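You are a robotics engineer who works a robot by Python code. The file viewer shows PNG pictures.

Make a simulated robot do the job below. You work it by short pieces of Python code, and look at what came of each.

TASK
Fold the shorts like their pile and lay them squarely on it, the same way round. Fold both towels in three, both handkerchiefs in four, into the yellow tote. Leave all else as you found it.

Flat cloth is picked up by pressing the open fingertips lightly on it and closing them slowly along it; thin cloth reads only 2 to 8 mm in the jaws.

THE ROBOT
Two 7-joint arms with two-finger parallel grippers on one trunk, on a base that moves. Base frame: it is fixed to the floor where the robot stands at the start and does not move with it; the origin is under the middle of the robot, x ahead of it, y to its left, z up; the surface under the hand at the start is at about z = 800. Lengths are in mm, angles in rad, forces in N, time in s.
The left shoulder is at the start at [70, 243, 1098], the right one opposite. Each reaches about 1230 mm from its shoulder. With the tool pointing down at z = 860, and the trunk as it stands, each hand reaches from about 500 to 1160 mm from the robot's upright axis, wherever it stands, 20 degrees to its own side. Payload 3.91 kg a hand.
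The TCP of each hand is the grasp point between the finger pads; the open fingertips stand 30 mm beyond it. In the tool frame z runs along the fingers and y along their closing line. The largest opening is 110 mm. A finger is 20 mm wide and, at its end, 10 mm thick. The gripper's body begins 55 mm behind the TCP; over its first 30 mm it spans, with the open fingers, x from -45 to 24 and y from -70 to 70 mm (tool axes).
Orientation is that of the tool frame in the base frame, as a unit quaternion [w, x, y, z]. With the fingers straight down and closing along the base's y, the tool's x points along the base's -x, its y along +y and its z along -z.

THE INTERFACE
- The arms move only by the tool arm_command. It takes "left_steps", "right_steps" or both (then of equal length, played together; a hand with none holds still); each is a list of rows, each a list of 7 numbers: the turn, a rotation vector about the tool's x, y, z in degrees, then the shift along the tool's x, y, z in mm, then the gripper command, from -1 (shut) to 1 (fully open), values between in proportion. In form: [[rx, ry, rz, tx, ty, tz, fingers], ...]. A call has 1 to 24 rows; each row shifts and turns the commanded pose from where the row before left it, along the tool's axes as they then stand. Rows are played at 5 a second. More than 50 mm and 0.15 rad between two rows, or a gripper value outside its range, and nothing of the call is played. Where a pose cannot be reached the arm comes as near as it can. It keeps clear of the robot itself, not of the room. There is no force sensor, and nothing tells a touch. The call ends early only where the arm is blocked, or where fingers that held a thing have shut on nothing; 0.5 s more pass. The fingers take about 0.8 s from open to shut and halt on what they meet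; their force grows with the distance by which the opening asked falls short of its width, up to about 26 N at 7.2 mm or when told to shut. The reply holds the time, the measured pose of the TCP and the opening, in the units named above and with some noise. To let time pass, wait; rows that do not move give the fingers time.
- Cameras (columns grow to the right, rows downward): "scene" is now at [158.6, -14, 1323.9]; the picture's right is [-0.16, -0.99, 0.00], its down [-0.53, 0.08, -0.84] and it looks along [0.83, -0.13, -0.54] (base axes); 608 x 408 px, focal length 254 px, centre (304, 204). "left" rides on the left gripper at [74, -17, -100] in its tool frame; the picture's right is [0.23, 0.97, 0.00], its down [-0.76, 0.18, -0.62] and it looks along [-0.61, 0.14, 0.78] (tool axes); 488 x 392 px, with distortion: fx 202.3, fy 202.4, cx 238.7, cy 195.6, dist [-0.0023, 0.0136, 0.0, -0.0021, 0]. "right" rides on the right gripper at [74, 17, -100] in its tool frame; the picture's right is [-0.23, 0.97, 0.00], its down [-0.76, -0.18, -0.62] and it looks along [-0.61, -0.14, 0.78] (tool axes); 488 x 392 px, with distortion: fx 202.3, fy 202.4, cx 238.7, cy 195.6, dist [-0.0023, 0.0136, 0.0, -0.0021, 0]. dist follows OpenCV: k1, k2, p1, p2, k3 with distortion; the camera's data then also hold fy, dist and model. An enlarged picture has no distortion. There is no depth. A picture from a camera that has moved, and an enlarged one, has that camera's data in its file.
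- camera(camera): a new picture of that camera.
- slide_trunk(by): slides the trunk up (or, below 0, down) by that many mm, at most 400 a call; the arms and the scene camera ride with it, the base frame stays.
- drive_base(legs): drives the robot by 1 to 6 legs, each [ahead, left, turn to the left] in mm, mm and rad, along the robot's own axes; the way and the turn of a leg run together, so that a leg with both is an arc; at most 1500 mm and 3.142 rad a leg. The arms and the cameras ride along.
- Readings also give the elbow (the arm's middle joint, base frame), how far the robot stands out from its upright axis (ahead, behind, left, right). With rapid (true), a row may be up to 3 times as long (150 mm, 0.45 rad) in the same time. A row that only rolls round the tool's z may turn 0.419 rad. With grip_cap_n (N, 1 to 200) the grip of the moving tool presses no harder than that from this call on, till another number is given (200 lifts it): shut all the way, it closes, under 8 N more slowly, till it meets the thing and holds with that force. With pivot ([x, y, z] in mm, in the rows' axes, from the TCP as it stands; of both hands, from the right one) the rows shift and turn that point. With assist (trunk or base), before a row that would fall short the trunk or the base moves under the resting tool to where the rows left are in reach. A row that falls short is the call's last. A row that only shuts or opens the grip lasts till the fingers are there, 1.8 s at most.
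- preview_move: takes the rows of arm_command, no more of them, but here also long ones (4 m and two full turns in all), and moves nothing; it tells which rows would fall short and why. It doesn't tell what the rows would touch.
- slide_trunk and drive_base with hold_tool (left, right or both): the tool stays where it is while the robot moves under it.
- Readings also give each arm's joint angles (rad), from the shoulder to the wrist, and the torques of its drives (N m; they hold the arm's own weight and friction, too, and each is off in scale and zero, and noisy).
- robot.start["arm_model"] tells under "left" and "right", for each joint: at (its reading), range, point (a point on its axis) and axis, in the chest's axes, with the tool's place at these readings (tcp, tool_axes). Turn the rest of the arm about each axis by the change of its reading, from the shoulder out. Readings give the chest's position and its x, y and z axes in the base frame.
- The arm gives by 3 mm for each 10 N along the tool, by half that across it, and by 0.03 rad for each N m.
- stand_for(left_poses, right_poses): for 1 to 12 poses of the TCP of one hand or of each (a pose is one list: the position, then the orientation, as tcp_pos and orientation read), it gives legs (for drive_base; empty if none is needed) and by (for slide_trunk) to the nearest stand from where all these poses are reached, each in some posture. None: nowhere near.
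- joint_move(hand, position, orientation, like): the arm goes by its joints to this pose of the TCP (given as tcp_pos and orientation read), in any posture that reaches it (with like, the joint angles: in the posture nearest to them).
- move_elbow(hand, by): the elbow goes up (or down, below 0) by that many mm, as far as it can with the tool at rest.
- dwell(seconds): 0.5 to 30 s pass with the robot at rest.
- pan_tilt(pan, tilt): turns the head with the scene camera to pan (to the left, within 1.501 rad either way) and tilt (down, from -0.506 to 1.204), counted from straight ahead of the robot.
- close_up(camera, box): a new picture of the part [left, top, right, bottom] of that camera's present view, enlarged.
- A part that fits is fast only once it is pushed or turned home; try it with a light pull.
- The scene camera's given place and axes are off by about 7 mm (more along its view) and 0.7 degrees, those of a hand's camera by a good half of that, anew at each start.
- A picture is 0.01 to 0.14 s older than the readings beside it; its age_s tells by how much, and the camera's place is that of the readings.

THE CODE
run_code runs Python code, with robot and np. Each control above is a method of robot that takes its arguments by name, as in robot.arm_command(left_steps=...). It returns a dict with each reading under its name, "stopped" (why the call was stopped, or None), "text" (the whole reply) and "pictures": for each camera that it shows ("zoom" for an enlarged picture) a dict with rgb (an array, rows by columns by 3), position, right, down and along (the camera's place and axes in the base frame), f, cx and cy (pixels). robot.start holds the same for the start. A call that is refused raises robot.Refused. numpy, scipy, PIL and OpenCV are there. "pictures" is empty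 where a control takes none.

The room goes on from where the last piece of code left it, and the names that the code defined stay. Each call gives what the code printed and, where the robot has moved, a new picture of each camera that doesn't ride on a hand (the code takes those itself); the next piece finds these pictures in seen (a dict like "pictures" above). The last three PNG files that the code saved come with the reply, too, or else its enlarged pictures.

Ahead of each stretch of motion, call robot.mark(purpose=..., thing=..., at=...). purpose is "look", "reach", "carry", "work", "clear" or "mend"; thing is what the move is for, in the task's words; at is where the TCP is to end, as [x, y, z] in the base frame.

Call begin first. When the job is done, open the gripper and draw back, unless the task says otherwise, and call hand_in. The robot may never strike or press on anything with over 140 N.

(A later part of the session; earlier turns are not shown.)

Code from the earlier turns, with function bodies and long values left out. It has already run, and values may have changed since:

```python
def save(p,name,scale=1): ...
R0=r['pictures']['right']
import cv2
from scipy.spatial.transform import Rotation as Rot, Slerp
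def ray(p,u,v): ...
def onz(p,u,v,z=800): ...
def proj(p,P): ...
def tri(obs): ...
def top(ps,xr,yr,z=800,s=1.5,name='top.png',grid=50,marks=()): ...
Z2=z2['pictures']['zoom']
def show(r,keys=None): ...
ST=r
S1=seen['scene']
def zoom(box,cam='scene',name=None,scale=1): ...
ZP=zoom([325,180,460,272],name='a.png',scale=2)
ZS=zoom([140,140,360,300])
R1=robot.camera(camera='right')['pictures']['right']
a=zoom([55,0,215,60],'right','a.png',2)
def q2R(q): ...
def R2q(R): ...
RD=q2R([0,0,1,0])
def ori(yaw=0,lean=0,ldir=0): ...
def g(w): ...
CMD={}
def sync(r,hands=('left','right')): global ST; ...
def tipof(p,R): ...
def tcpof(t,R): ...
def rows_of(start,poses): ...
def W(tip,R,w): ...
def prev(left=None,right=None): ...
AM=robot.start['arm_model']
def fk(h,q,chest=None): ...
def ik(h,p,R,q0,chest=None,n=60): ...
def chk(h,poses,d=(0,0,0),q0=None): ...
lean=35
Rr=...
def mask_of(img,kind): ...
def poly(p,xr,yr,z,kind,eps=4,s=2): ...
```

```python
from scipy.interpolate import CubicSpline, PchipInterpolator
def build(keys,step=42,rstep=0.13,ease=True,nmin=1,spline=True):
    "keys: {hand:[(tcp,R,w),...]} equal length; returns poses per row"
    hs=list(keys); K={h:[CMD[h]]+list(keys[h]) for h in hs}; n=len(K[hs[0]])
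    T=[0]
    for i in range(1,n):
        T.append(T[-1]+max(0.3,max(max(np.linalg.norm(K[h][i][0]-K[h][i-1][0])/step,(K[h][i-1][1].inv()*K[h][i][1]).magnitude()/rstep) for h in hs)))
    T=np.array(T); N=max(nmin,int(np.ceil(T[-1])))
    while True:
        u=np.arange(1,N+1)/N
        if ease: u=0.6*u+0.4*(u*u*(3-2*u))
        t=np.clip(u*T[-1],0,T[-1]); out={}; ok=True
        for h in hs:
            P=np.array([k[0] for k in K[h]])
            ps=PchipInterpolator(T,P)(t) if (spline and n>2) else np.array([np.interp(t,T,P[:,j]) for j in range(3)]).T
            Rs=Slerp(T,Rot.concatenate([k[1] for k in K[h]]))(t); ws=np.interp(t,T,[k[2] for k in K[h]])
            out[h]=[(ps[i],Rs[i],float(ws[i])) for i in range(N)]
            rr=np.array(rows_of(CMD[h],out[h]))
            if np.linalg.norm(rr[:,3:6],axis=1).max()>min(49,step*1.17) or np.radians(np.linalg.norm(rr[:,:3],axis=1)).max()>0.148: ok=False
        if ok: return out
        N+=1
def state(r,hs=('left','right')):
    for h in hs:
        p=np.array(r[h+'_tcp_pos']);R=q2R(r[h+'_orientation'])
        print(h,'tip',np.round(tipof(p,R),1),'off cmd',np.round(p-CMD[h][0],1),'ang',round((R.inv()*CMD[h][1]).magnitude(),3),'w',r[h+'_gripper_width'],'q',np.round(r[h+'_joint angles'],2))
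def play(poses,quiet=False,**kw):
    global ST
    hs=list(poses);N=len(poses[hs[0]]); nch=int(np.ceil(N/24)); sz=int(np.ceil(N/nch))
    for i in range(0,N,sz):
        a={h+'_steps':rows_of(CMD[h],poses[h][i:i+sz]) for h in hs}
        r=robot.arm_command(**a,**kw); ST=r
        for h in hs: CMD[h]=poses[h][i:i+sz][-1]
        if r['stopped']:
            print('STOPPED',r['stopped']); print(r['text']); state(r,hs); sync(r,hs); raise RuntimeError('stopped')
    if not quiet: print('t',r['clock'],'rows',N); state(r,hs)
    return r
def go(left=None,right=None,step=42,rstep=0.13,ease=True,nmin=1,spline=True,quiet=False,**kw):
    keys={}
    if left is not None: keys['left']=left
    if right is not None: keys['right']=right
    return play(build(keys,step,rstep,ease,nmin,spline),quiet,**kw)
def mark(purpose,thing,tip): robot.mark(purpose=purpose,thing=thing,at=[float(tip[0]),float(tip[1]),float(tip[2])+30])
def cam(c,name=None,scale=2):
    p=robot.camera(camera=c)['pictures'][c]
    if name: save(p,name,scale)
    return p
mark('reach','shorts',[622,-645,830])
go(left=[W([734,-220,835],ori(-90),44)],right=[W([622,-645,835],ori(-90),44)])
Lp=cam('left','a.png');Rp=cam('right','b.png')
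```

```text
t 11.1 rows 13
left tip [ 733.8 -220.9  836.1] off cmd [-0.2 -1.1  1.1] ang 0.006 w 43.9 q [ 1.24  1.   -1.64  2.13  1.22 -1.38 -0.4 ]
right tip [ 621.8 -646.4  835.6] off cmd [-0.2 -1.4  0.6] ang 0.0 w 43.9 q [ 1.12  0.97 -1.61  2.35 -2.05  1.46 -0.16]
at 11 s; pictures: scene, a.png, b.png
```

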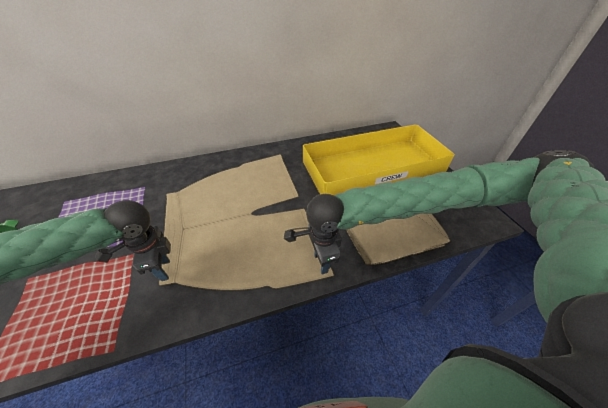

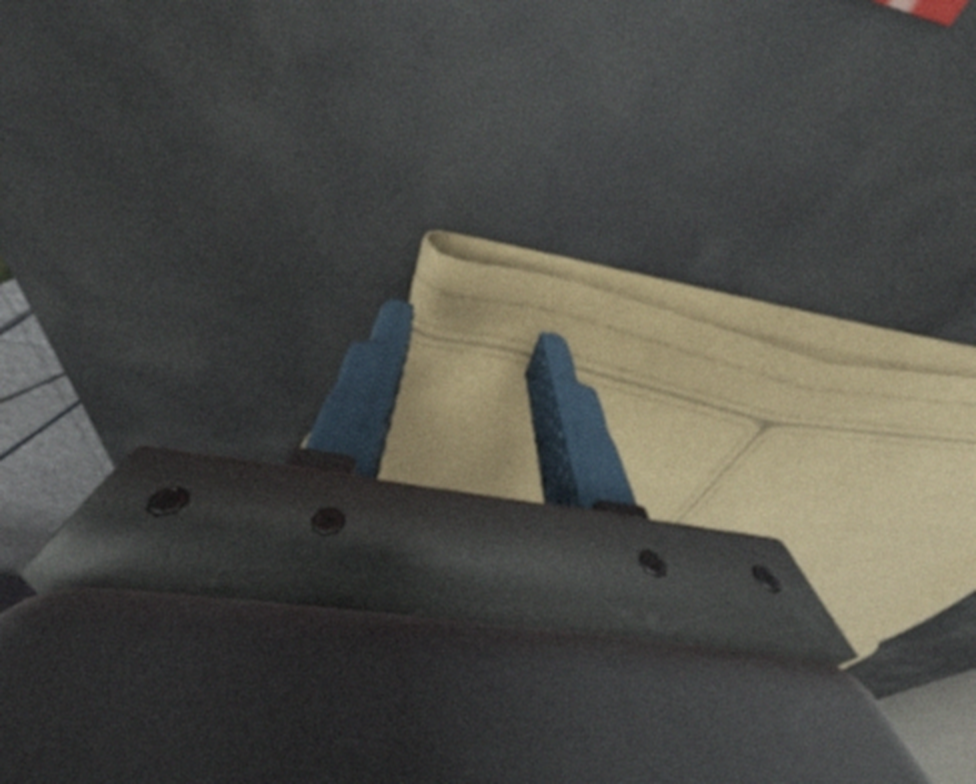

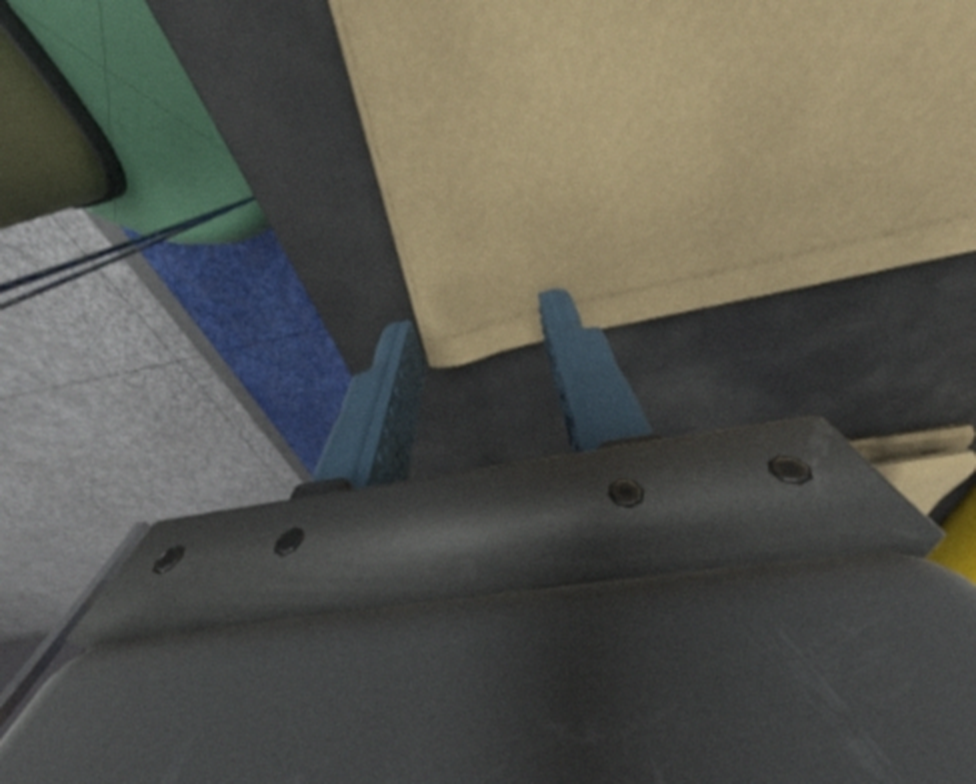

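```python
def fingers(h):
    p,R,w=CMD[h]; t=tipof(p,R); return [t+R.apply([a,s*b,0]) for a in(-10,10) for b in (w/2,w/2+10) for s in(-1,1)]
top(Lp,(660,820),(-300,-150),805,4,'a.png',20,fingers('left'))
top(Rp,(540,700),(-720,-570),805,4,'b.png',20,fingers('right'))
u=proj(ZS,[711,-198,805]);print(u, tri([(ZS,*u),(Lp,428/2,232/2)]))
u=proj(ZS,[594,-680,805]);print(u, tri([(ZS,*u),(Rp,430/2,366/2)]))
print(tri([(ZS,*proj(ZS,onz(S1,*proj(S1,[905,-257,800]),805))),(Lp,768/2,424/2)]))
```

```text
[ 72.78187549 370.21807126] (array([ 710.2528694 , -199.12350127,  806.8554325 ]), [0.6, 0.6])
[518.44656651 345.63774835] (array([ 592.25516952, -678.09231662,  806.8006461 ]), [1.5, 1.5])
(array([ 902.20928349, -258.14329392,  806.01848078]), [2.1, 2.1])
at 11 s; pictures: a.png, b.png
```

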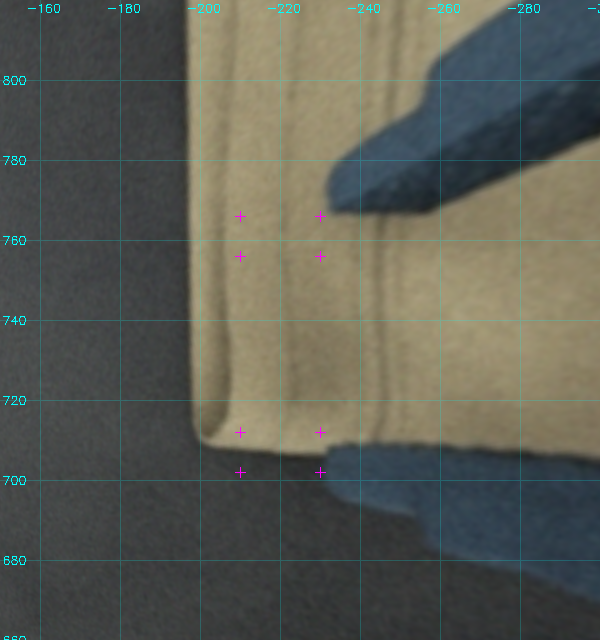

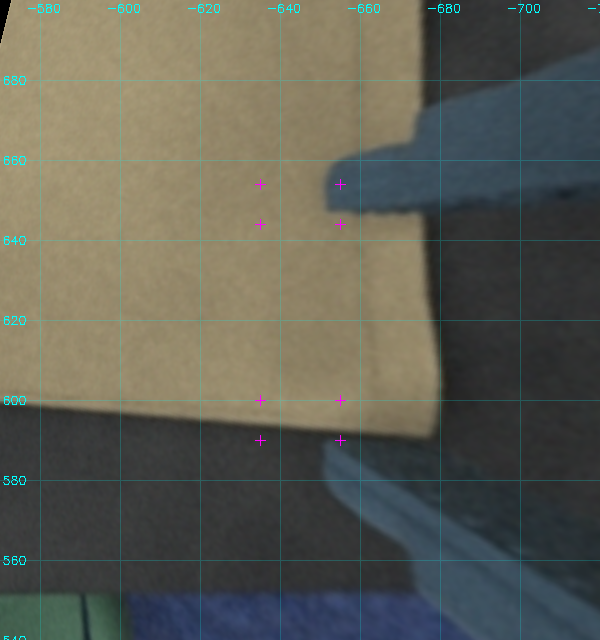

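```python
go(left=[W([727,-223,812],ori(-90),44),W([727,-223,798],ori(-90),44)],right=[W([613,-645,812],ori(-90),44),W([613,-645,798],ori(-90),44)],step=14)
print(ST['left_joint torques'],ST['right_joint torques'])
Lp=cam('left','a.png');Rp=cam('right','b.png')
```

```text
t 12.0 rows 3
left tip [ 726.8 -223.8  802.8] off cmd [-0.4 -0.9  4.8] ang 0.009 w 43.9 q [ 1.19  0.99 -1.66  2.12  1.16 -1.34 -0.39]
right tip [ 612.2 -645.8  802. ] off cmd [-1.  -0.8  4. ] ang 0.006 w 44.3 q [ 1.07  0.96 -1.64  2.33 -2.12  1.43 -0.15]
[26.36, 7.57, 8.62, -1.68, 0.05, -0.35, -0.23] [25.05, 10.91, 10.38, 8.33, 0.22, 0.68, 0.59]
at 12 s; pictures: scene, a.png, b.png
```

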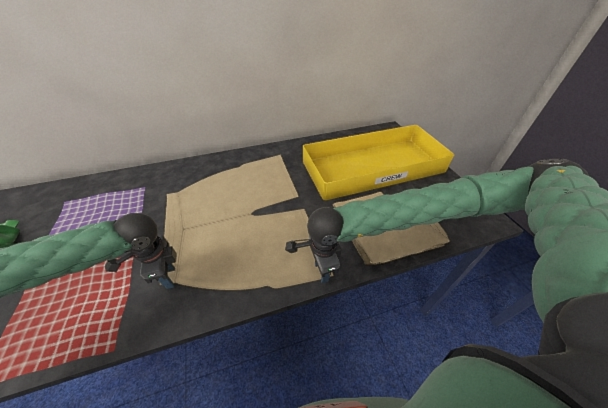

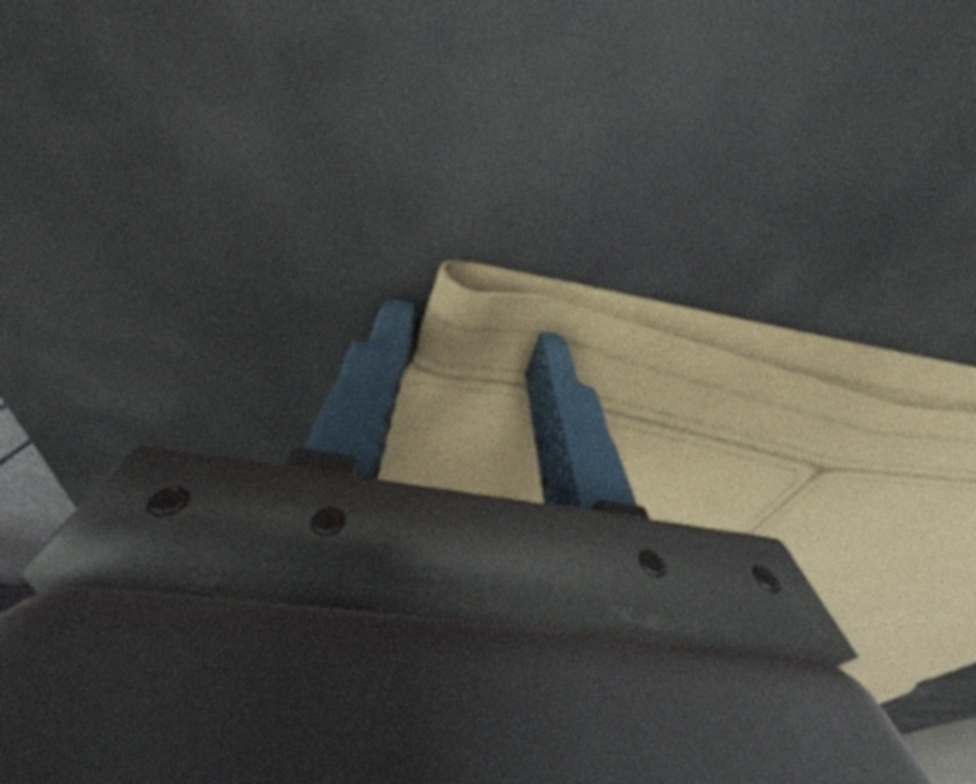

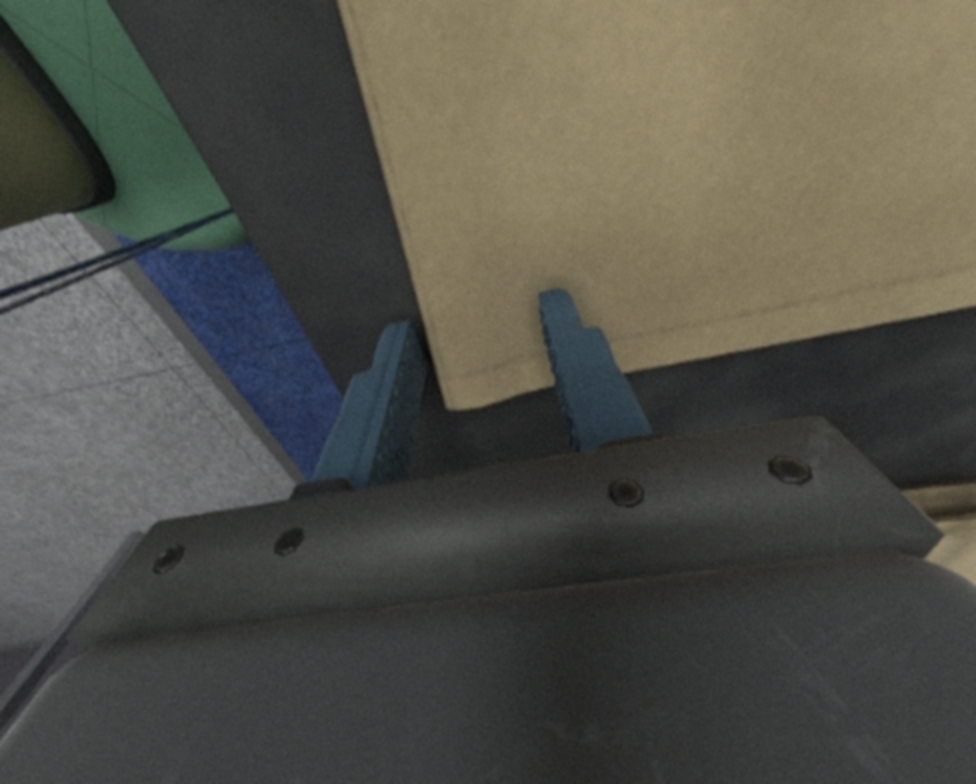

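```python
def pinch(shift,n=6,dz=0):
    poses={}
    for h,s in shift.items():
        p,R,w=CMD[h]; s=np.array([s[0],s[1],dz],float)
        poses[h]=[(p+s*(i+1)/n,R,w*(1-(i+1)/n)) for i in range(n)]+[(p+s,R,0)]
    return play(poses)
mark('work','shorts',[628,-645,800])
pinch({'left':(14,0),'right':(14,0)})
Lp=cam('left','a.png');Rp=cam('right','b.png')
```

```text
t 13.7 rows 7
left tip [ 740.4 -224.4  802.9] off cmd [-0.6 -1.4  4.9] ang 0.0 w 8.6 q [ 1.21  0.97 -1.66  2.08  1.19 -1.34 -0.4 ]
right tip [ 625.1 -645.4  802.2] off cmd [-1.9 -0.5  4.2] ang 0.004 w 7.7 q [ 1.08  0.95 -1.62  2.3  -2.09  1.43 -0.18]
at 14 s; pictures: scene, a.png, b.png
```

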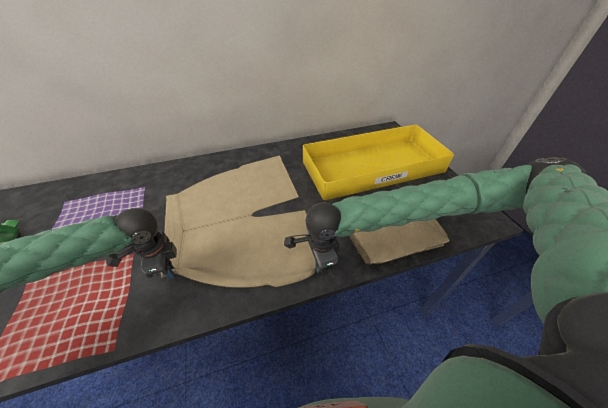

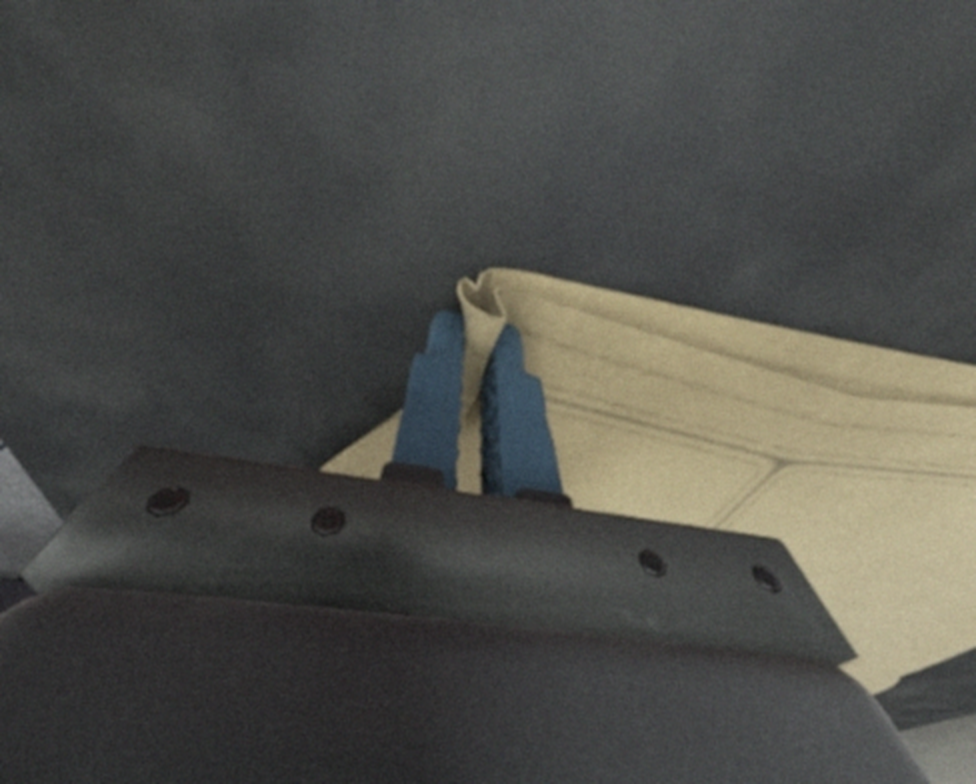

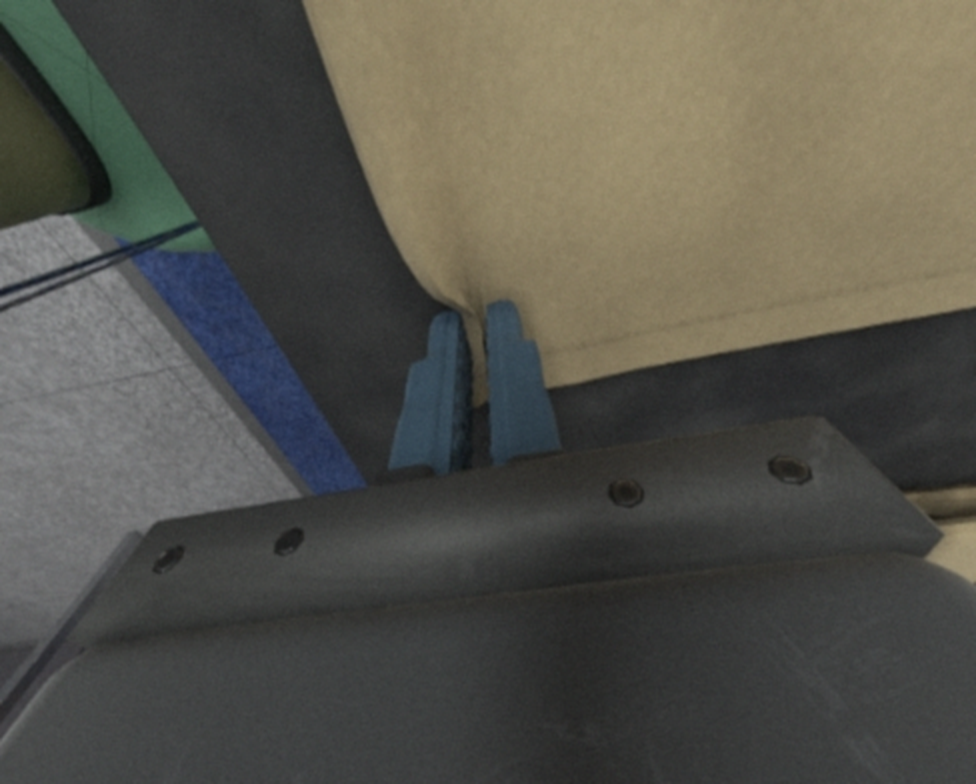

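```python
mark('work','shorts',[840,-645,1052])
go(left=[W([748,-224,845],ori(-90),0),W([785,-224,900],ori(-90),0),W([842,-224,936],ori(-90,8),0)],
   right=[W([642,-645,875],ori(-90),0),W([715,-645,975],ori(-90),0),W([842,-645,1050],ori(-90,8),0)],step=32)
Lp=cam('left','a.png');Rp=cam('right','b.png')
zoom([130,100,380,300],name='c.png',scale=1.6)
```

```text
t 17.2 rows 12
left tip [ 841.3 -225.2  936. ] off cmd [-0.8 -1.2 -0. ] ang 0.003 w 8.5 q [ 1.38  0.89 -1.55  1.89  1.53 -1.56 -0.57]
right tip [ 841.2 -646.1 1050.7] off cmd [-0.9 -1.1  0.7] ang 0.003 w 2.7 q [ 1.42  0.8  -1.38  1.91 -1.52  1.74 -0.46]
at 18 s; pictures: scene, a.png, b.png, c.png
```

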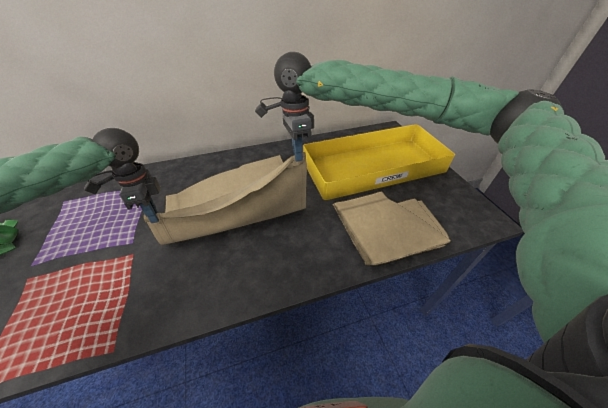

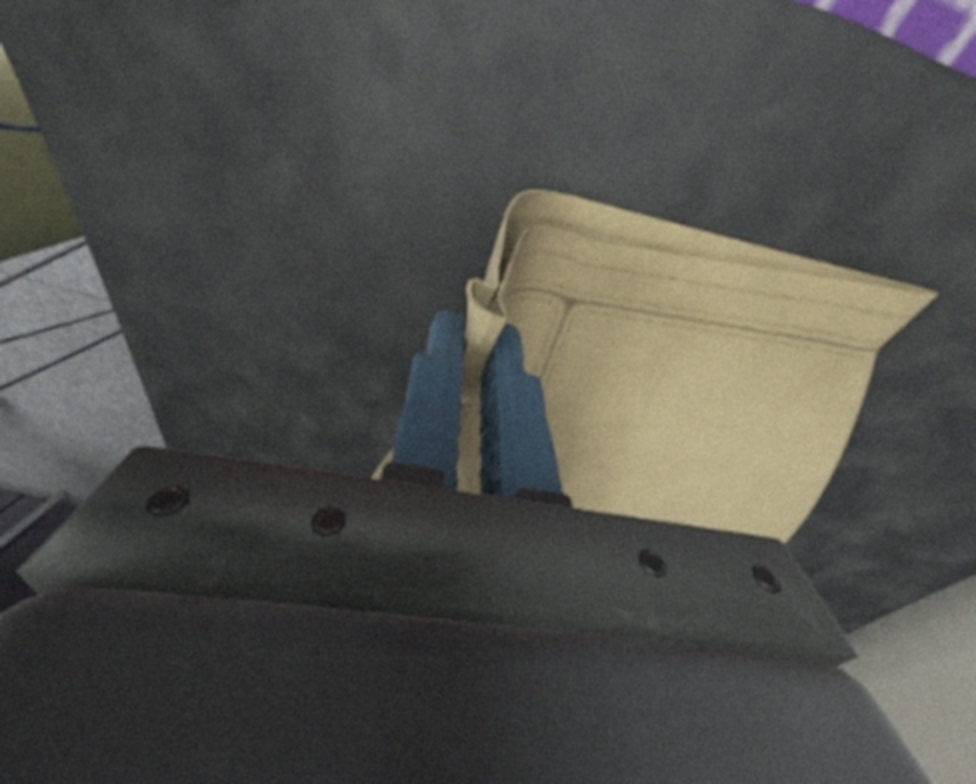

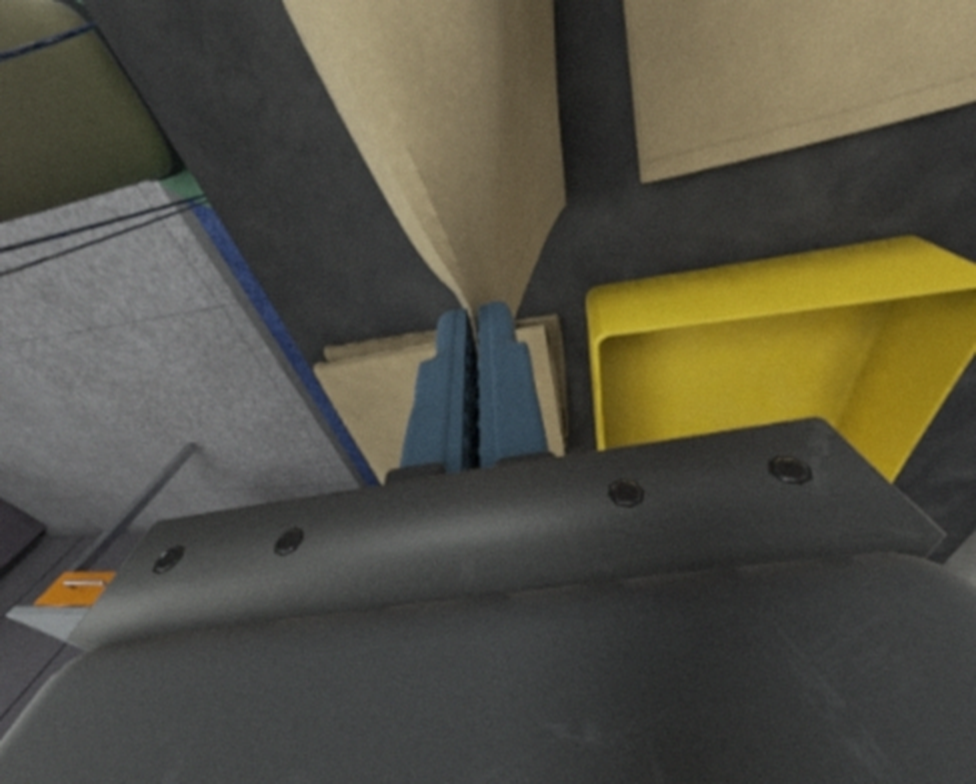

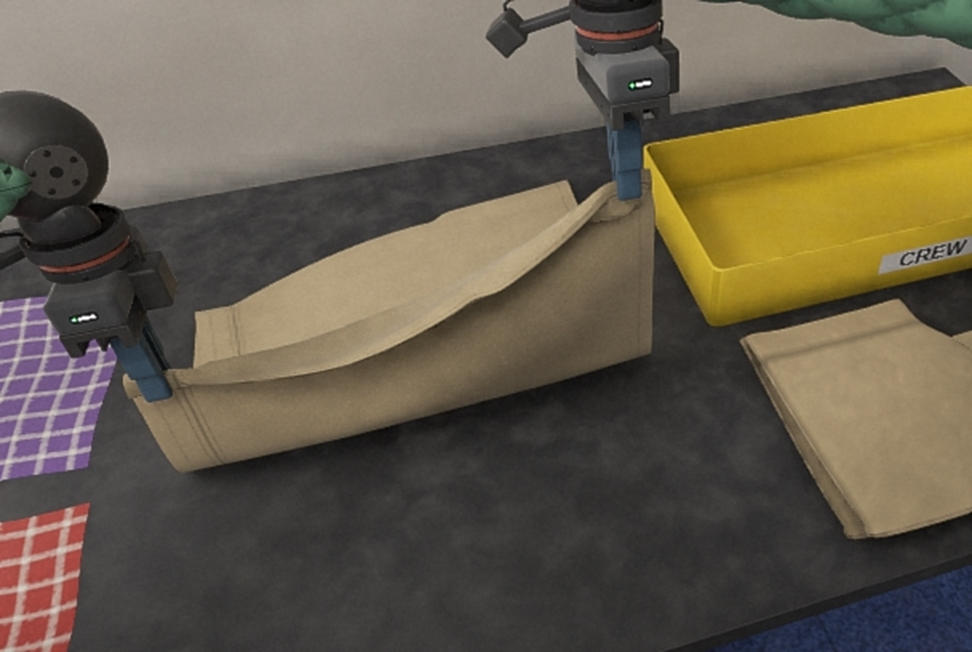

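```python
print(ST['stands out'],ST['robot x, y, heading'])
for uv in [(178,168),(205,195),(100,50),(0,0)]:
    o,d=ray(Rp,uv[0]/2,uv[1]/2); t=(-462-o[1])/d[1] if abs(d[1])>1e-3 else 0
    print(uv,np.round(o),np.round(d,2),[np.round(o+d*t) for t in (600,800,1000)])
zoom([0,0,160,160],'right','a.png',1.5)
zoom([0,60,160,260],'left','b.png',1.5)
```

```text
[800.0, 270.0, 720.0, 690.0] [127.8, -461.8, -0.003]
(178, 168) [ 876. -573. 1178.] [-0.67 -0.02 -0.75] [array([ 476., -584.,  730.]), array([ 343., -588.,  581.]), array([ 210., -592.,  432.])]
(205, 195) [ 876. -573. 1178.] [-0.65 -0.07 -0.75] [array([ 484., -614.,  725.]), array([ 353., -628.,  575.]), array([ 223., -642.,  424.])]
(100, 50) [ 876. -573. 1178.] [-0.66  0.14 -0.74] [array([ 479., -489.,  736.]), array([ 347., -461.,  588.]), array([ 214., -433.,  441.])]
(0, 0) [ 876. -573. 1178.] [-0.71  0.19 -0.68] [array([ 453., -456.,  769.]), array([ 312., -417.,  632.]), array([ 171., -378.,  496.])]
at 18 s; pictures: a.png, b.png
```

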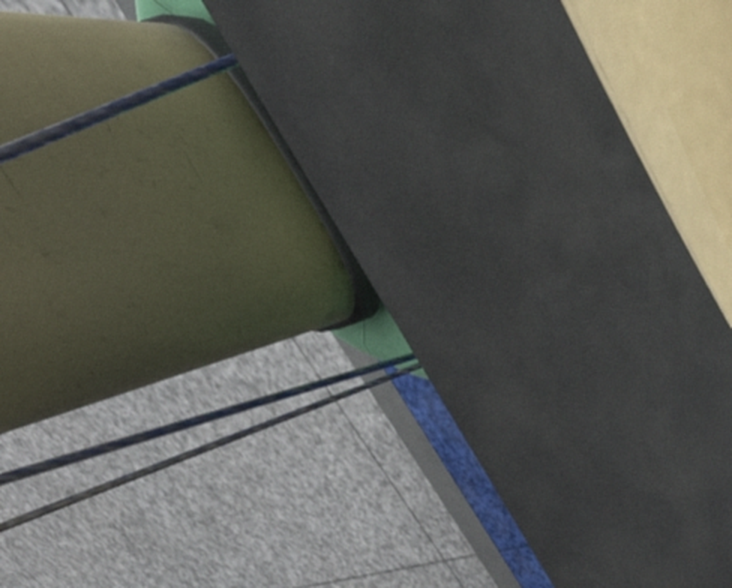

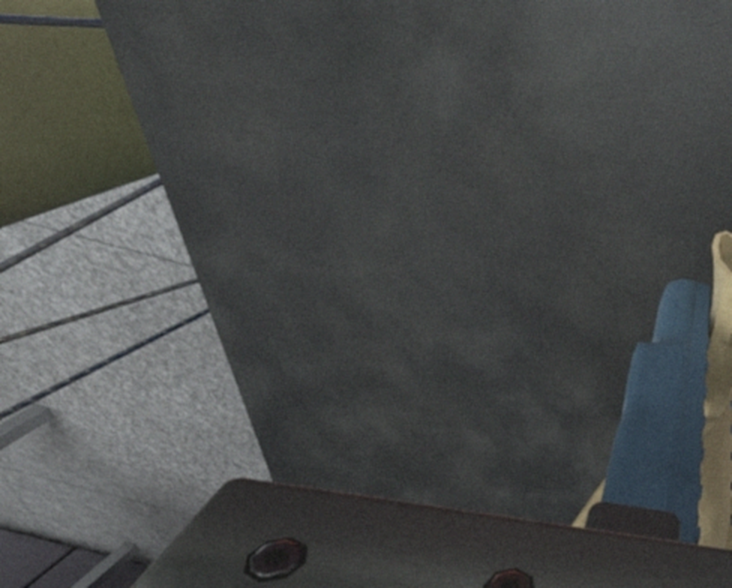

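```python
def drive(legs,**kw):
    global ST
    r=robot.drive_base(legs=legs,**kw); print('drive',r['stopped'],r['robot x, y, heading'],'t',r['clock']); sync(r); state(r); return r
mark('work','shorts',[1150,-645,850])
drive([[130,0,0]])
go(left=[W([1010,-222,902],ori(-90,22),0),W([1040,-221,855],ori(-90,35),0)],
   right=[W([1085,-643,990],ori(-90,22),0),W([1150,-640,895],ori(-90,35),0)],step=30)
Lp=cam('left','a.png');Rp=cam('right','b.png')
zoom([110,130,360,330],name='c.png',scale=1.6)
```

```text
drive None [258.2, -466.6, 0.003] t 20.4
left tip [ 966.8 -225.3  937.9] off cmd [0. 0. 0.] ang 0.0 w 8.5 q [ 1.38  0.89 -1.55  1.89  1.53 -1.56 -0.57]
right tip [ 966.2 -646.5 1052.5] off cmd [0. 0. 0.] ang 0.0 w 2.7 q [ 1.42  0.81 -1.38  1.92 -1.52  1.74 -0.46]
t 23.6 rows 9
left tip [1041.8 -220.1  854.5] off cmd [ 1.8  0.9 -0.5] ang 0.002 w 8.6 q [ 1.31  0.64 -1.58  1.35  1.79 -1.82 -0.84]
right tip [1151.4 -639.5  893.8] off cmd [ 1.4  0.5 -1.2] ang 0.002 w 2.7 q [ 1.39  0.39 -1.61  0.95 -1.31  1.88 -0.97]
at 24 s; pictures: scene, a.png, b.png, c.png
```

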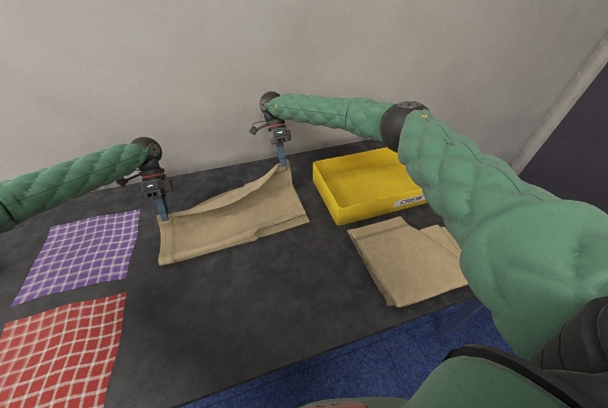

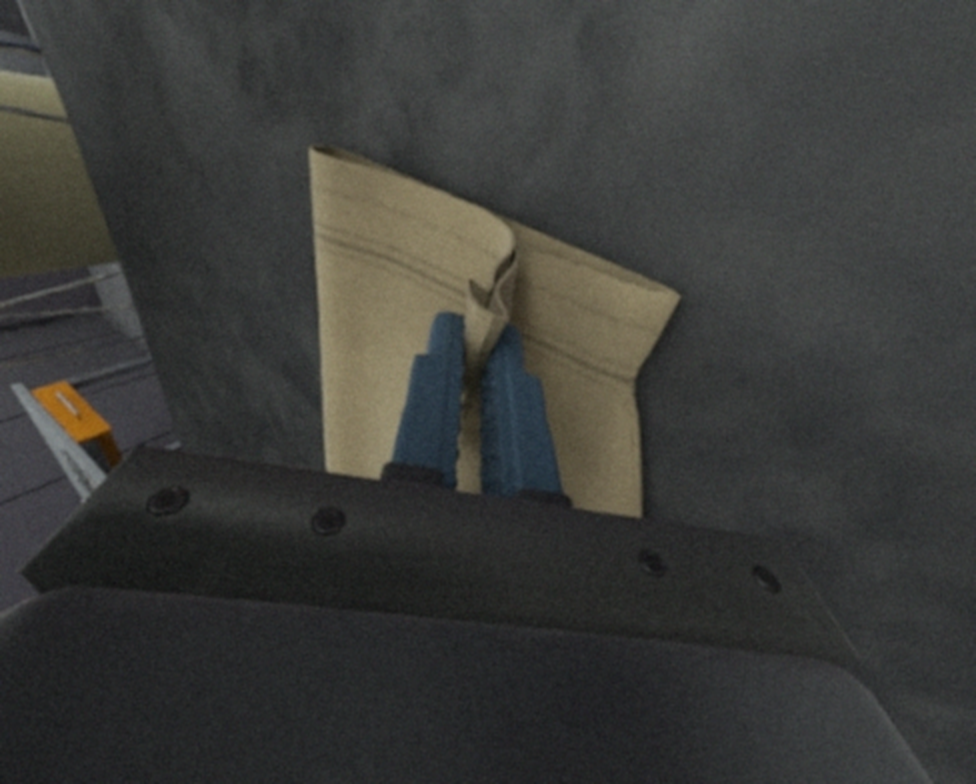

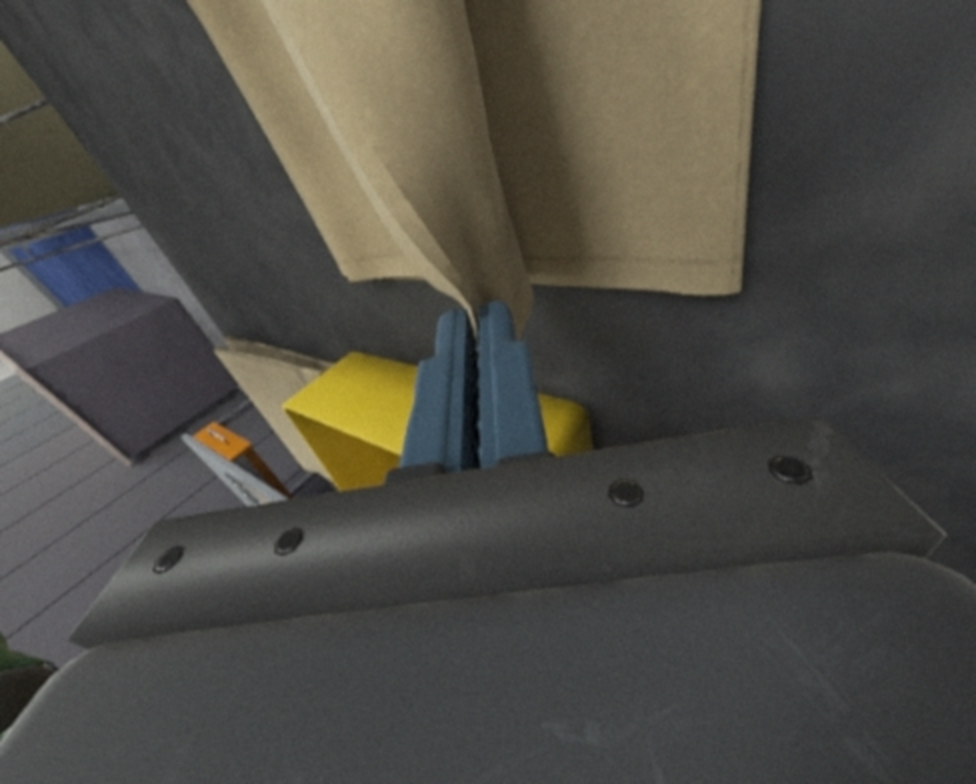

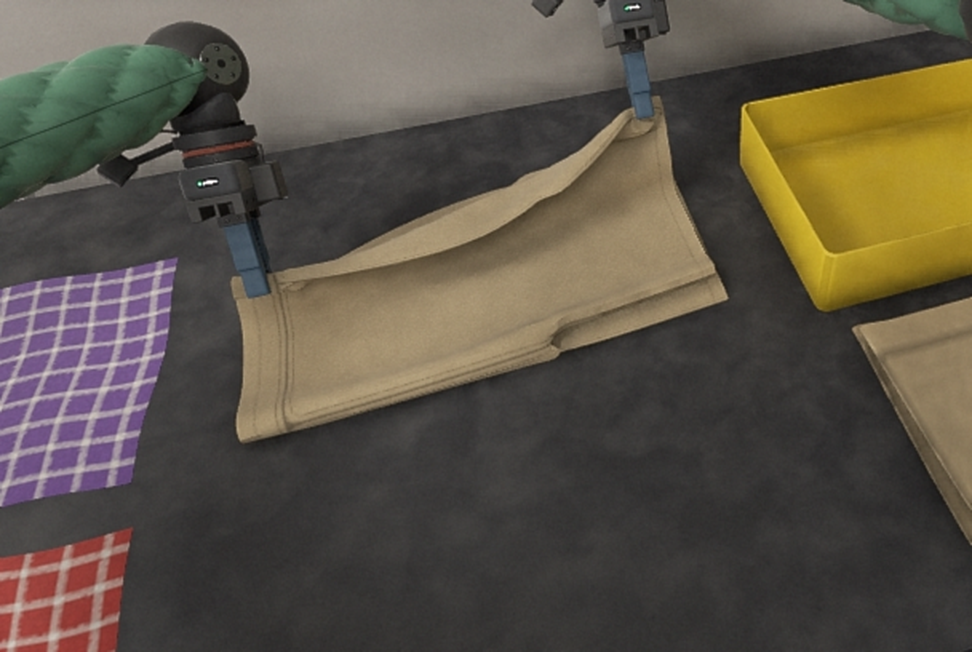

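```python
Zc=zoom([140,140,330,280])
top(Zc,(840,1280),(-720,-160),806,2.2,'a.png',20)
zoom([225,195,315,255],name='b.png',scale=1.8)
top(Rp,(840,1280),(-720,-400),806,2.2,'c.png',20)
```

```text
at 24 s; pictures: a.png, b.png, c.png
```

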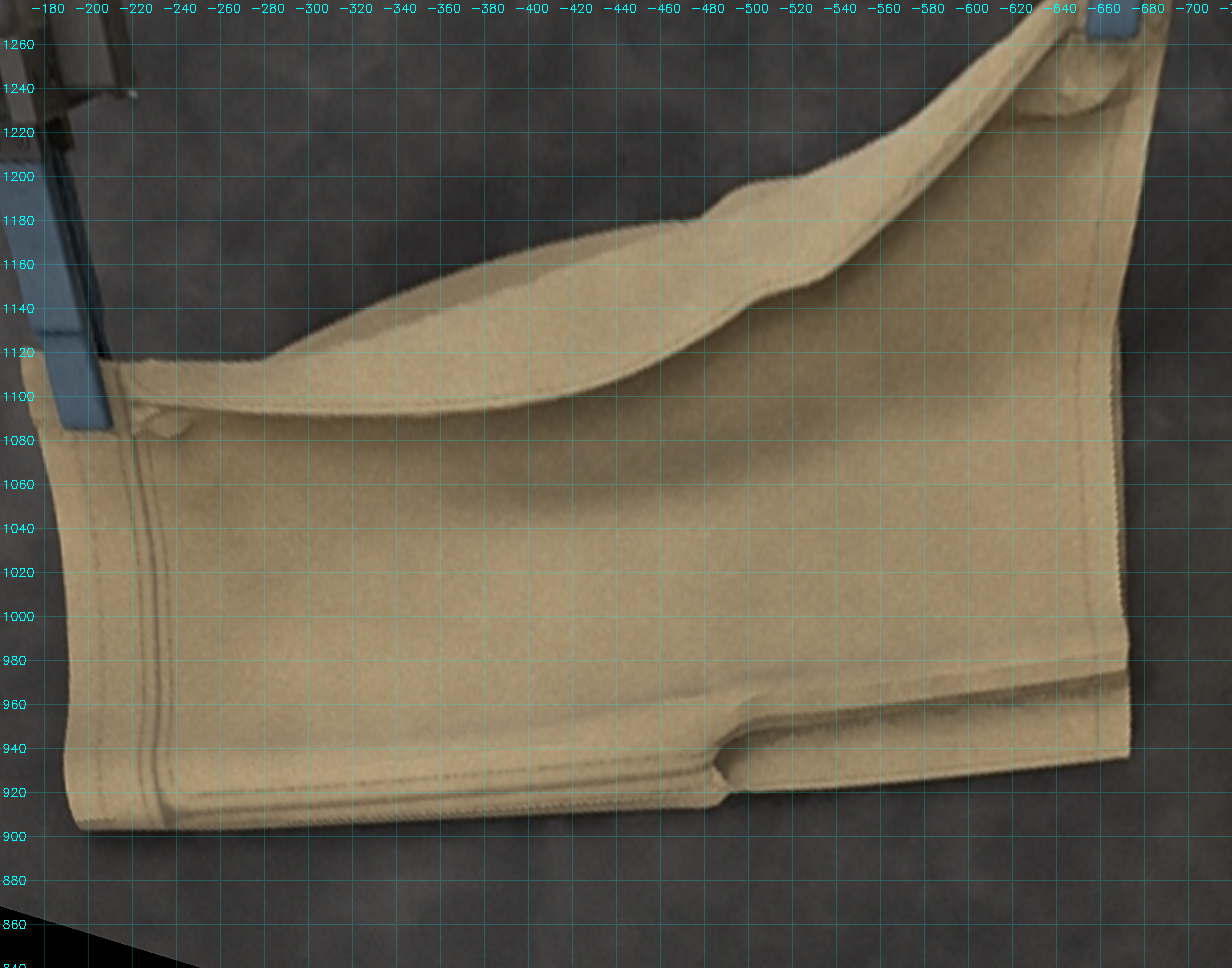

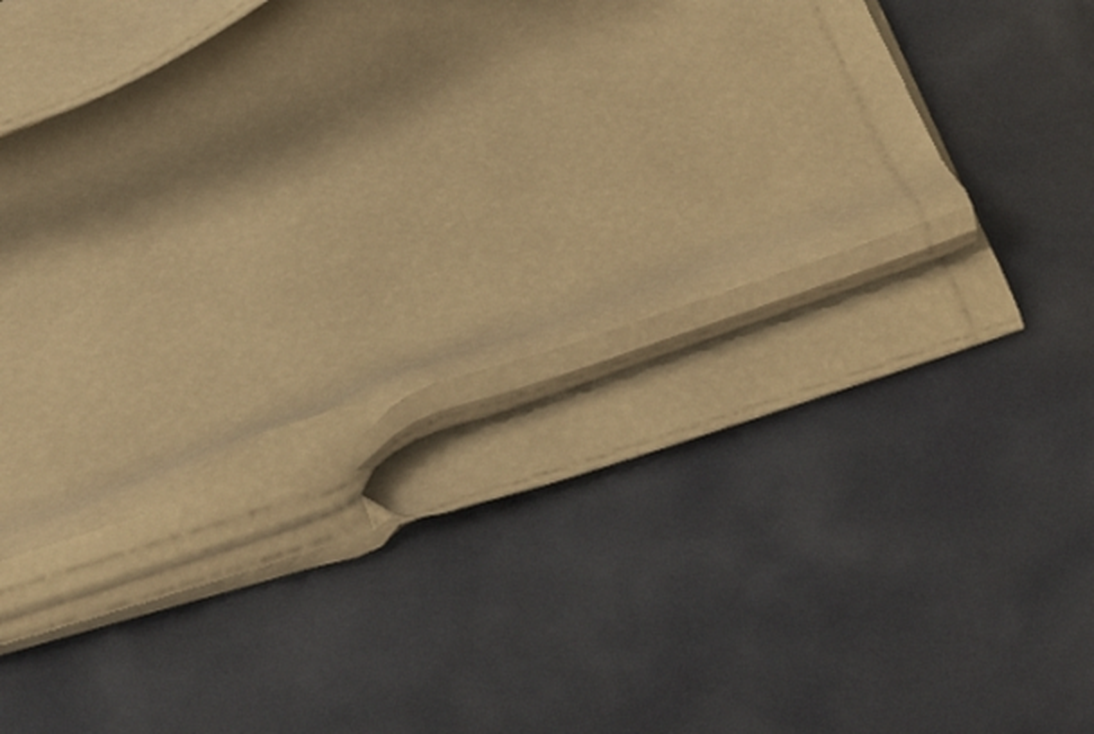

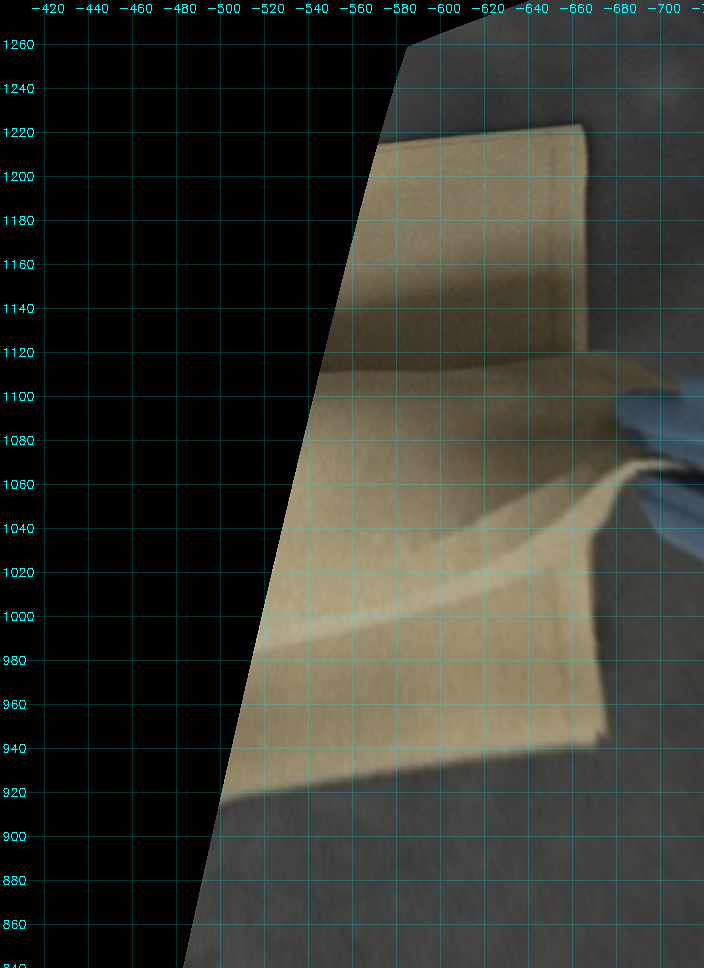

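```python
mark('mend','shorts',[930,-643,1064])
go(left=[W([985,-222,900],ori(-90,25),0),W([918,-223,948],ori(-90,12),0)],
   right=[W([1040,-642,985],ori(-90,25),0),W([930,-643,1064],ori(-90,12),0)],step=36)
Rp=cam('right','b.png');Lp=cam('left','a.png')
zoom([110,90,360,300],name='c.png',scale=1.6)
```

```text
t 26.3 rows 9
left tip [ 918.9 -222.8  947.7] off cmd [ 0.9  0.2 -0.2] ang 0.003 w 8.5 q [ 1.38  0.93 -1.54  1.97  1.58 -1.6  -0.52]
right tip [ 930.7 -642.7 1062.8] off cmd [ 0.7  0.3 -1.1] ang 0.002 w 2.7 q [ 1.54  0.83 -1.52  1.96 -1.4   1.69 -0.43]
at 28 s; pictures: scene, b.png, a.png, c.png
```

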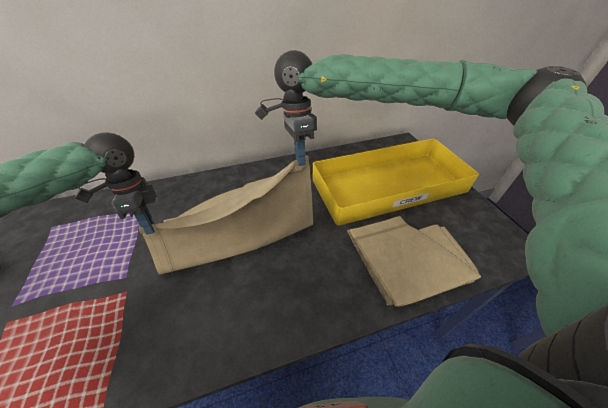

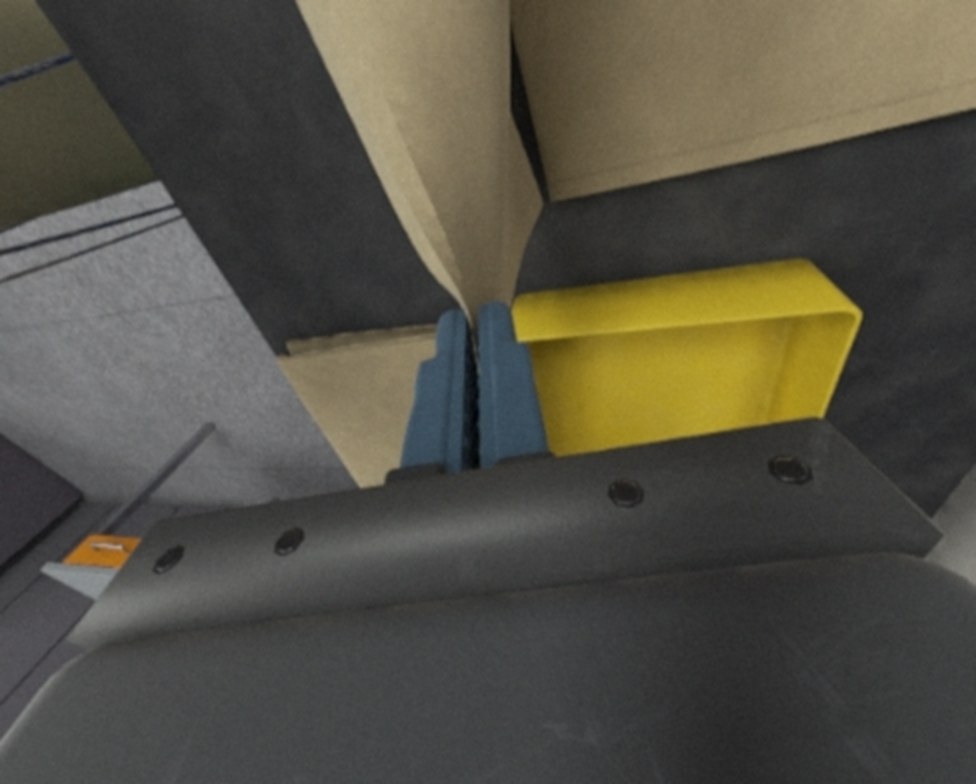

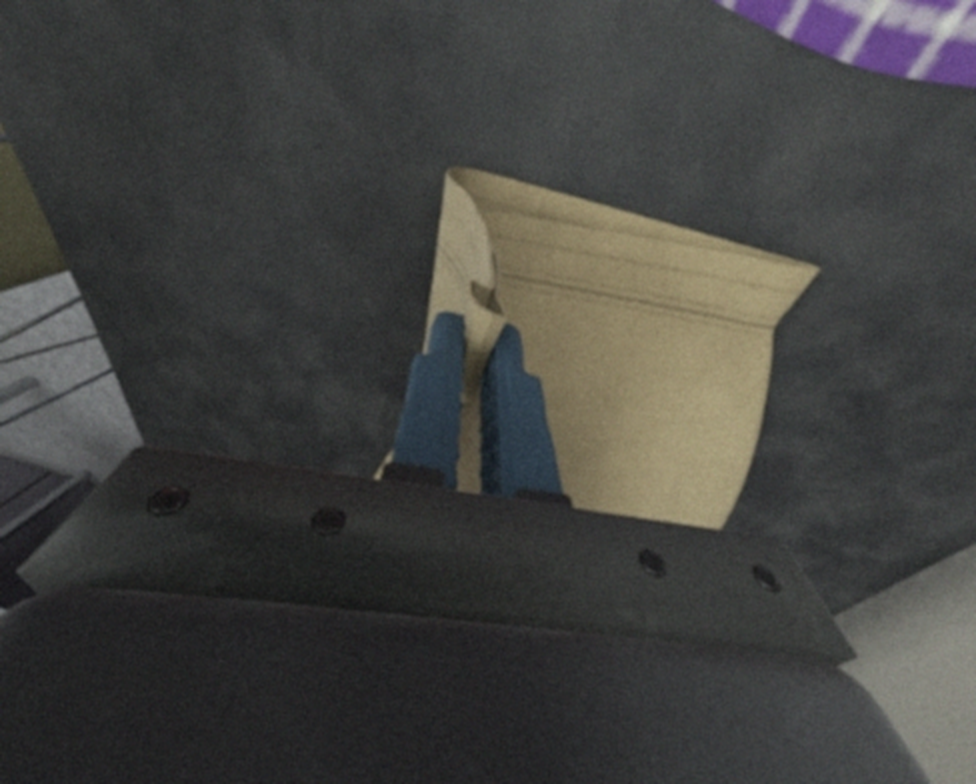

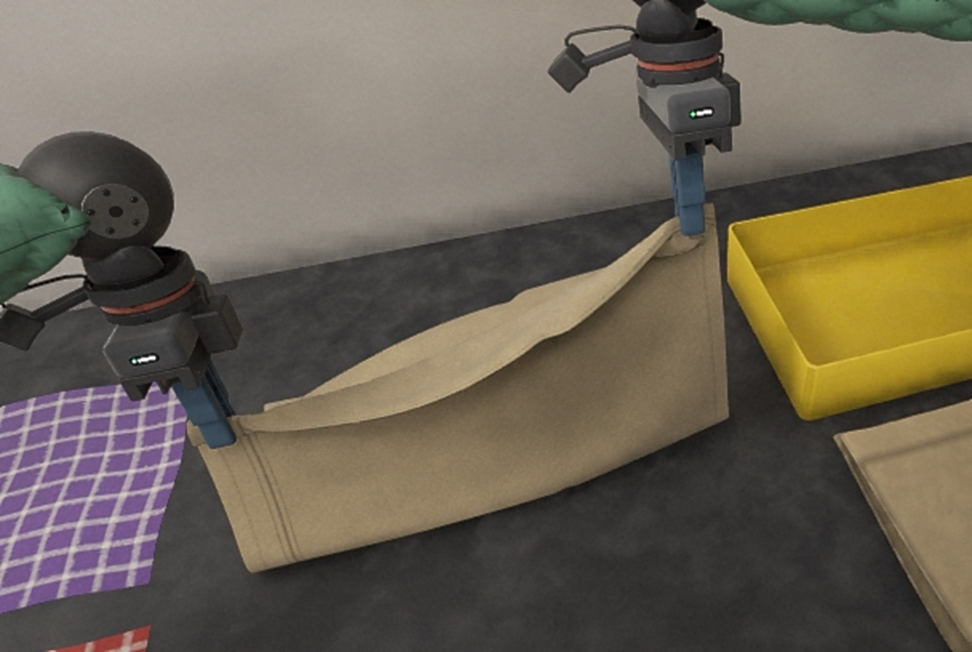

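```python
mark('work','shorts',[1183,-641,824])
go(left=[W([930,-223,936],ori(-90,14),0),W([992,-222,878],ori(-90,28),0),W([1052,-221,823],ori(-90,40),0)],
   right=[W([948,-643,1043],ori(-90,14),0),W([1062,-642,936],ori(-90,28),0),W([1180,-640,824],ori(-90,38),0)],step=30)
Rp=cam('right','b.png');Lp=cam('left','a.png')
Zc=zoom([140,130,330,280])
top(Zc,(840,1280),(-720,-160),810,2.2,'c.png',20)
```

```text
t 31.5 rows 13
left tip [1052.2 -220.4  823.6] off cmd [0.2 0.5 0.6] ang 0.005 w 8.6 q [ 1.28  0.58 -1.61  1.22  1.82 -1.85 -0.91]
right tip [1181.  -639.9  824. ] off cmd [ 1.   0.2 -0. ] ang 0.005 w 2.7 q [ 1.33  0.22 -1.65  0.6  -1.35  1.9  -1.18]
at 32 s; pictures: scene, b.png, a.png, c.png
```

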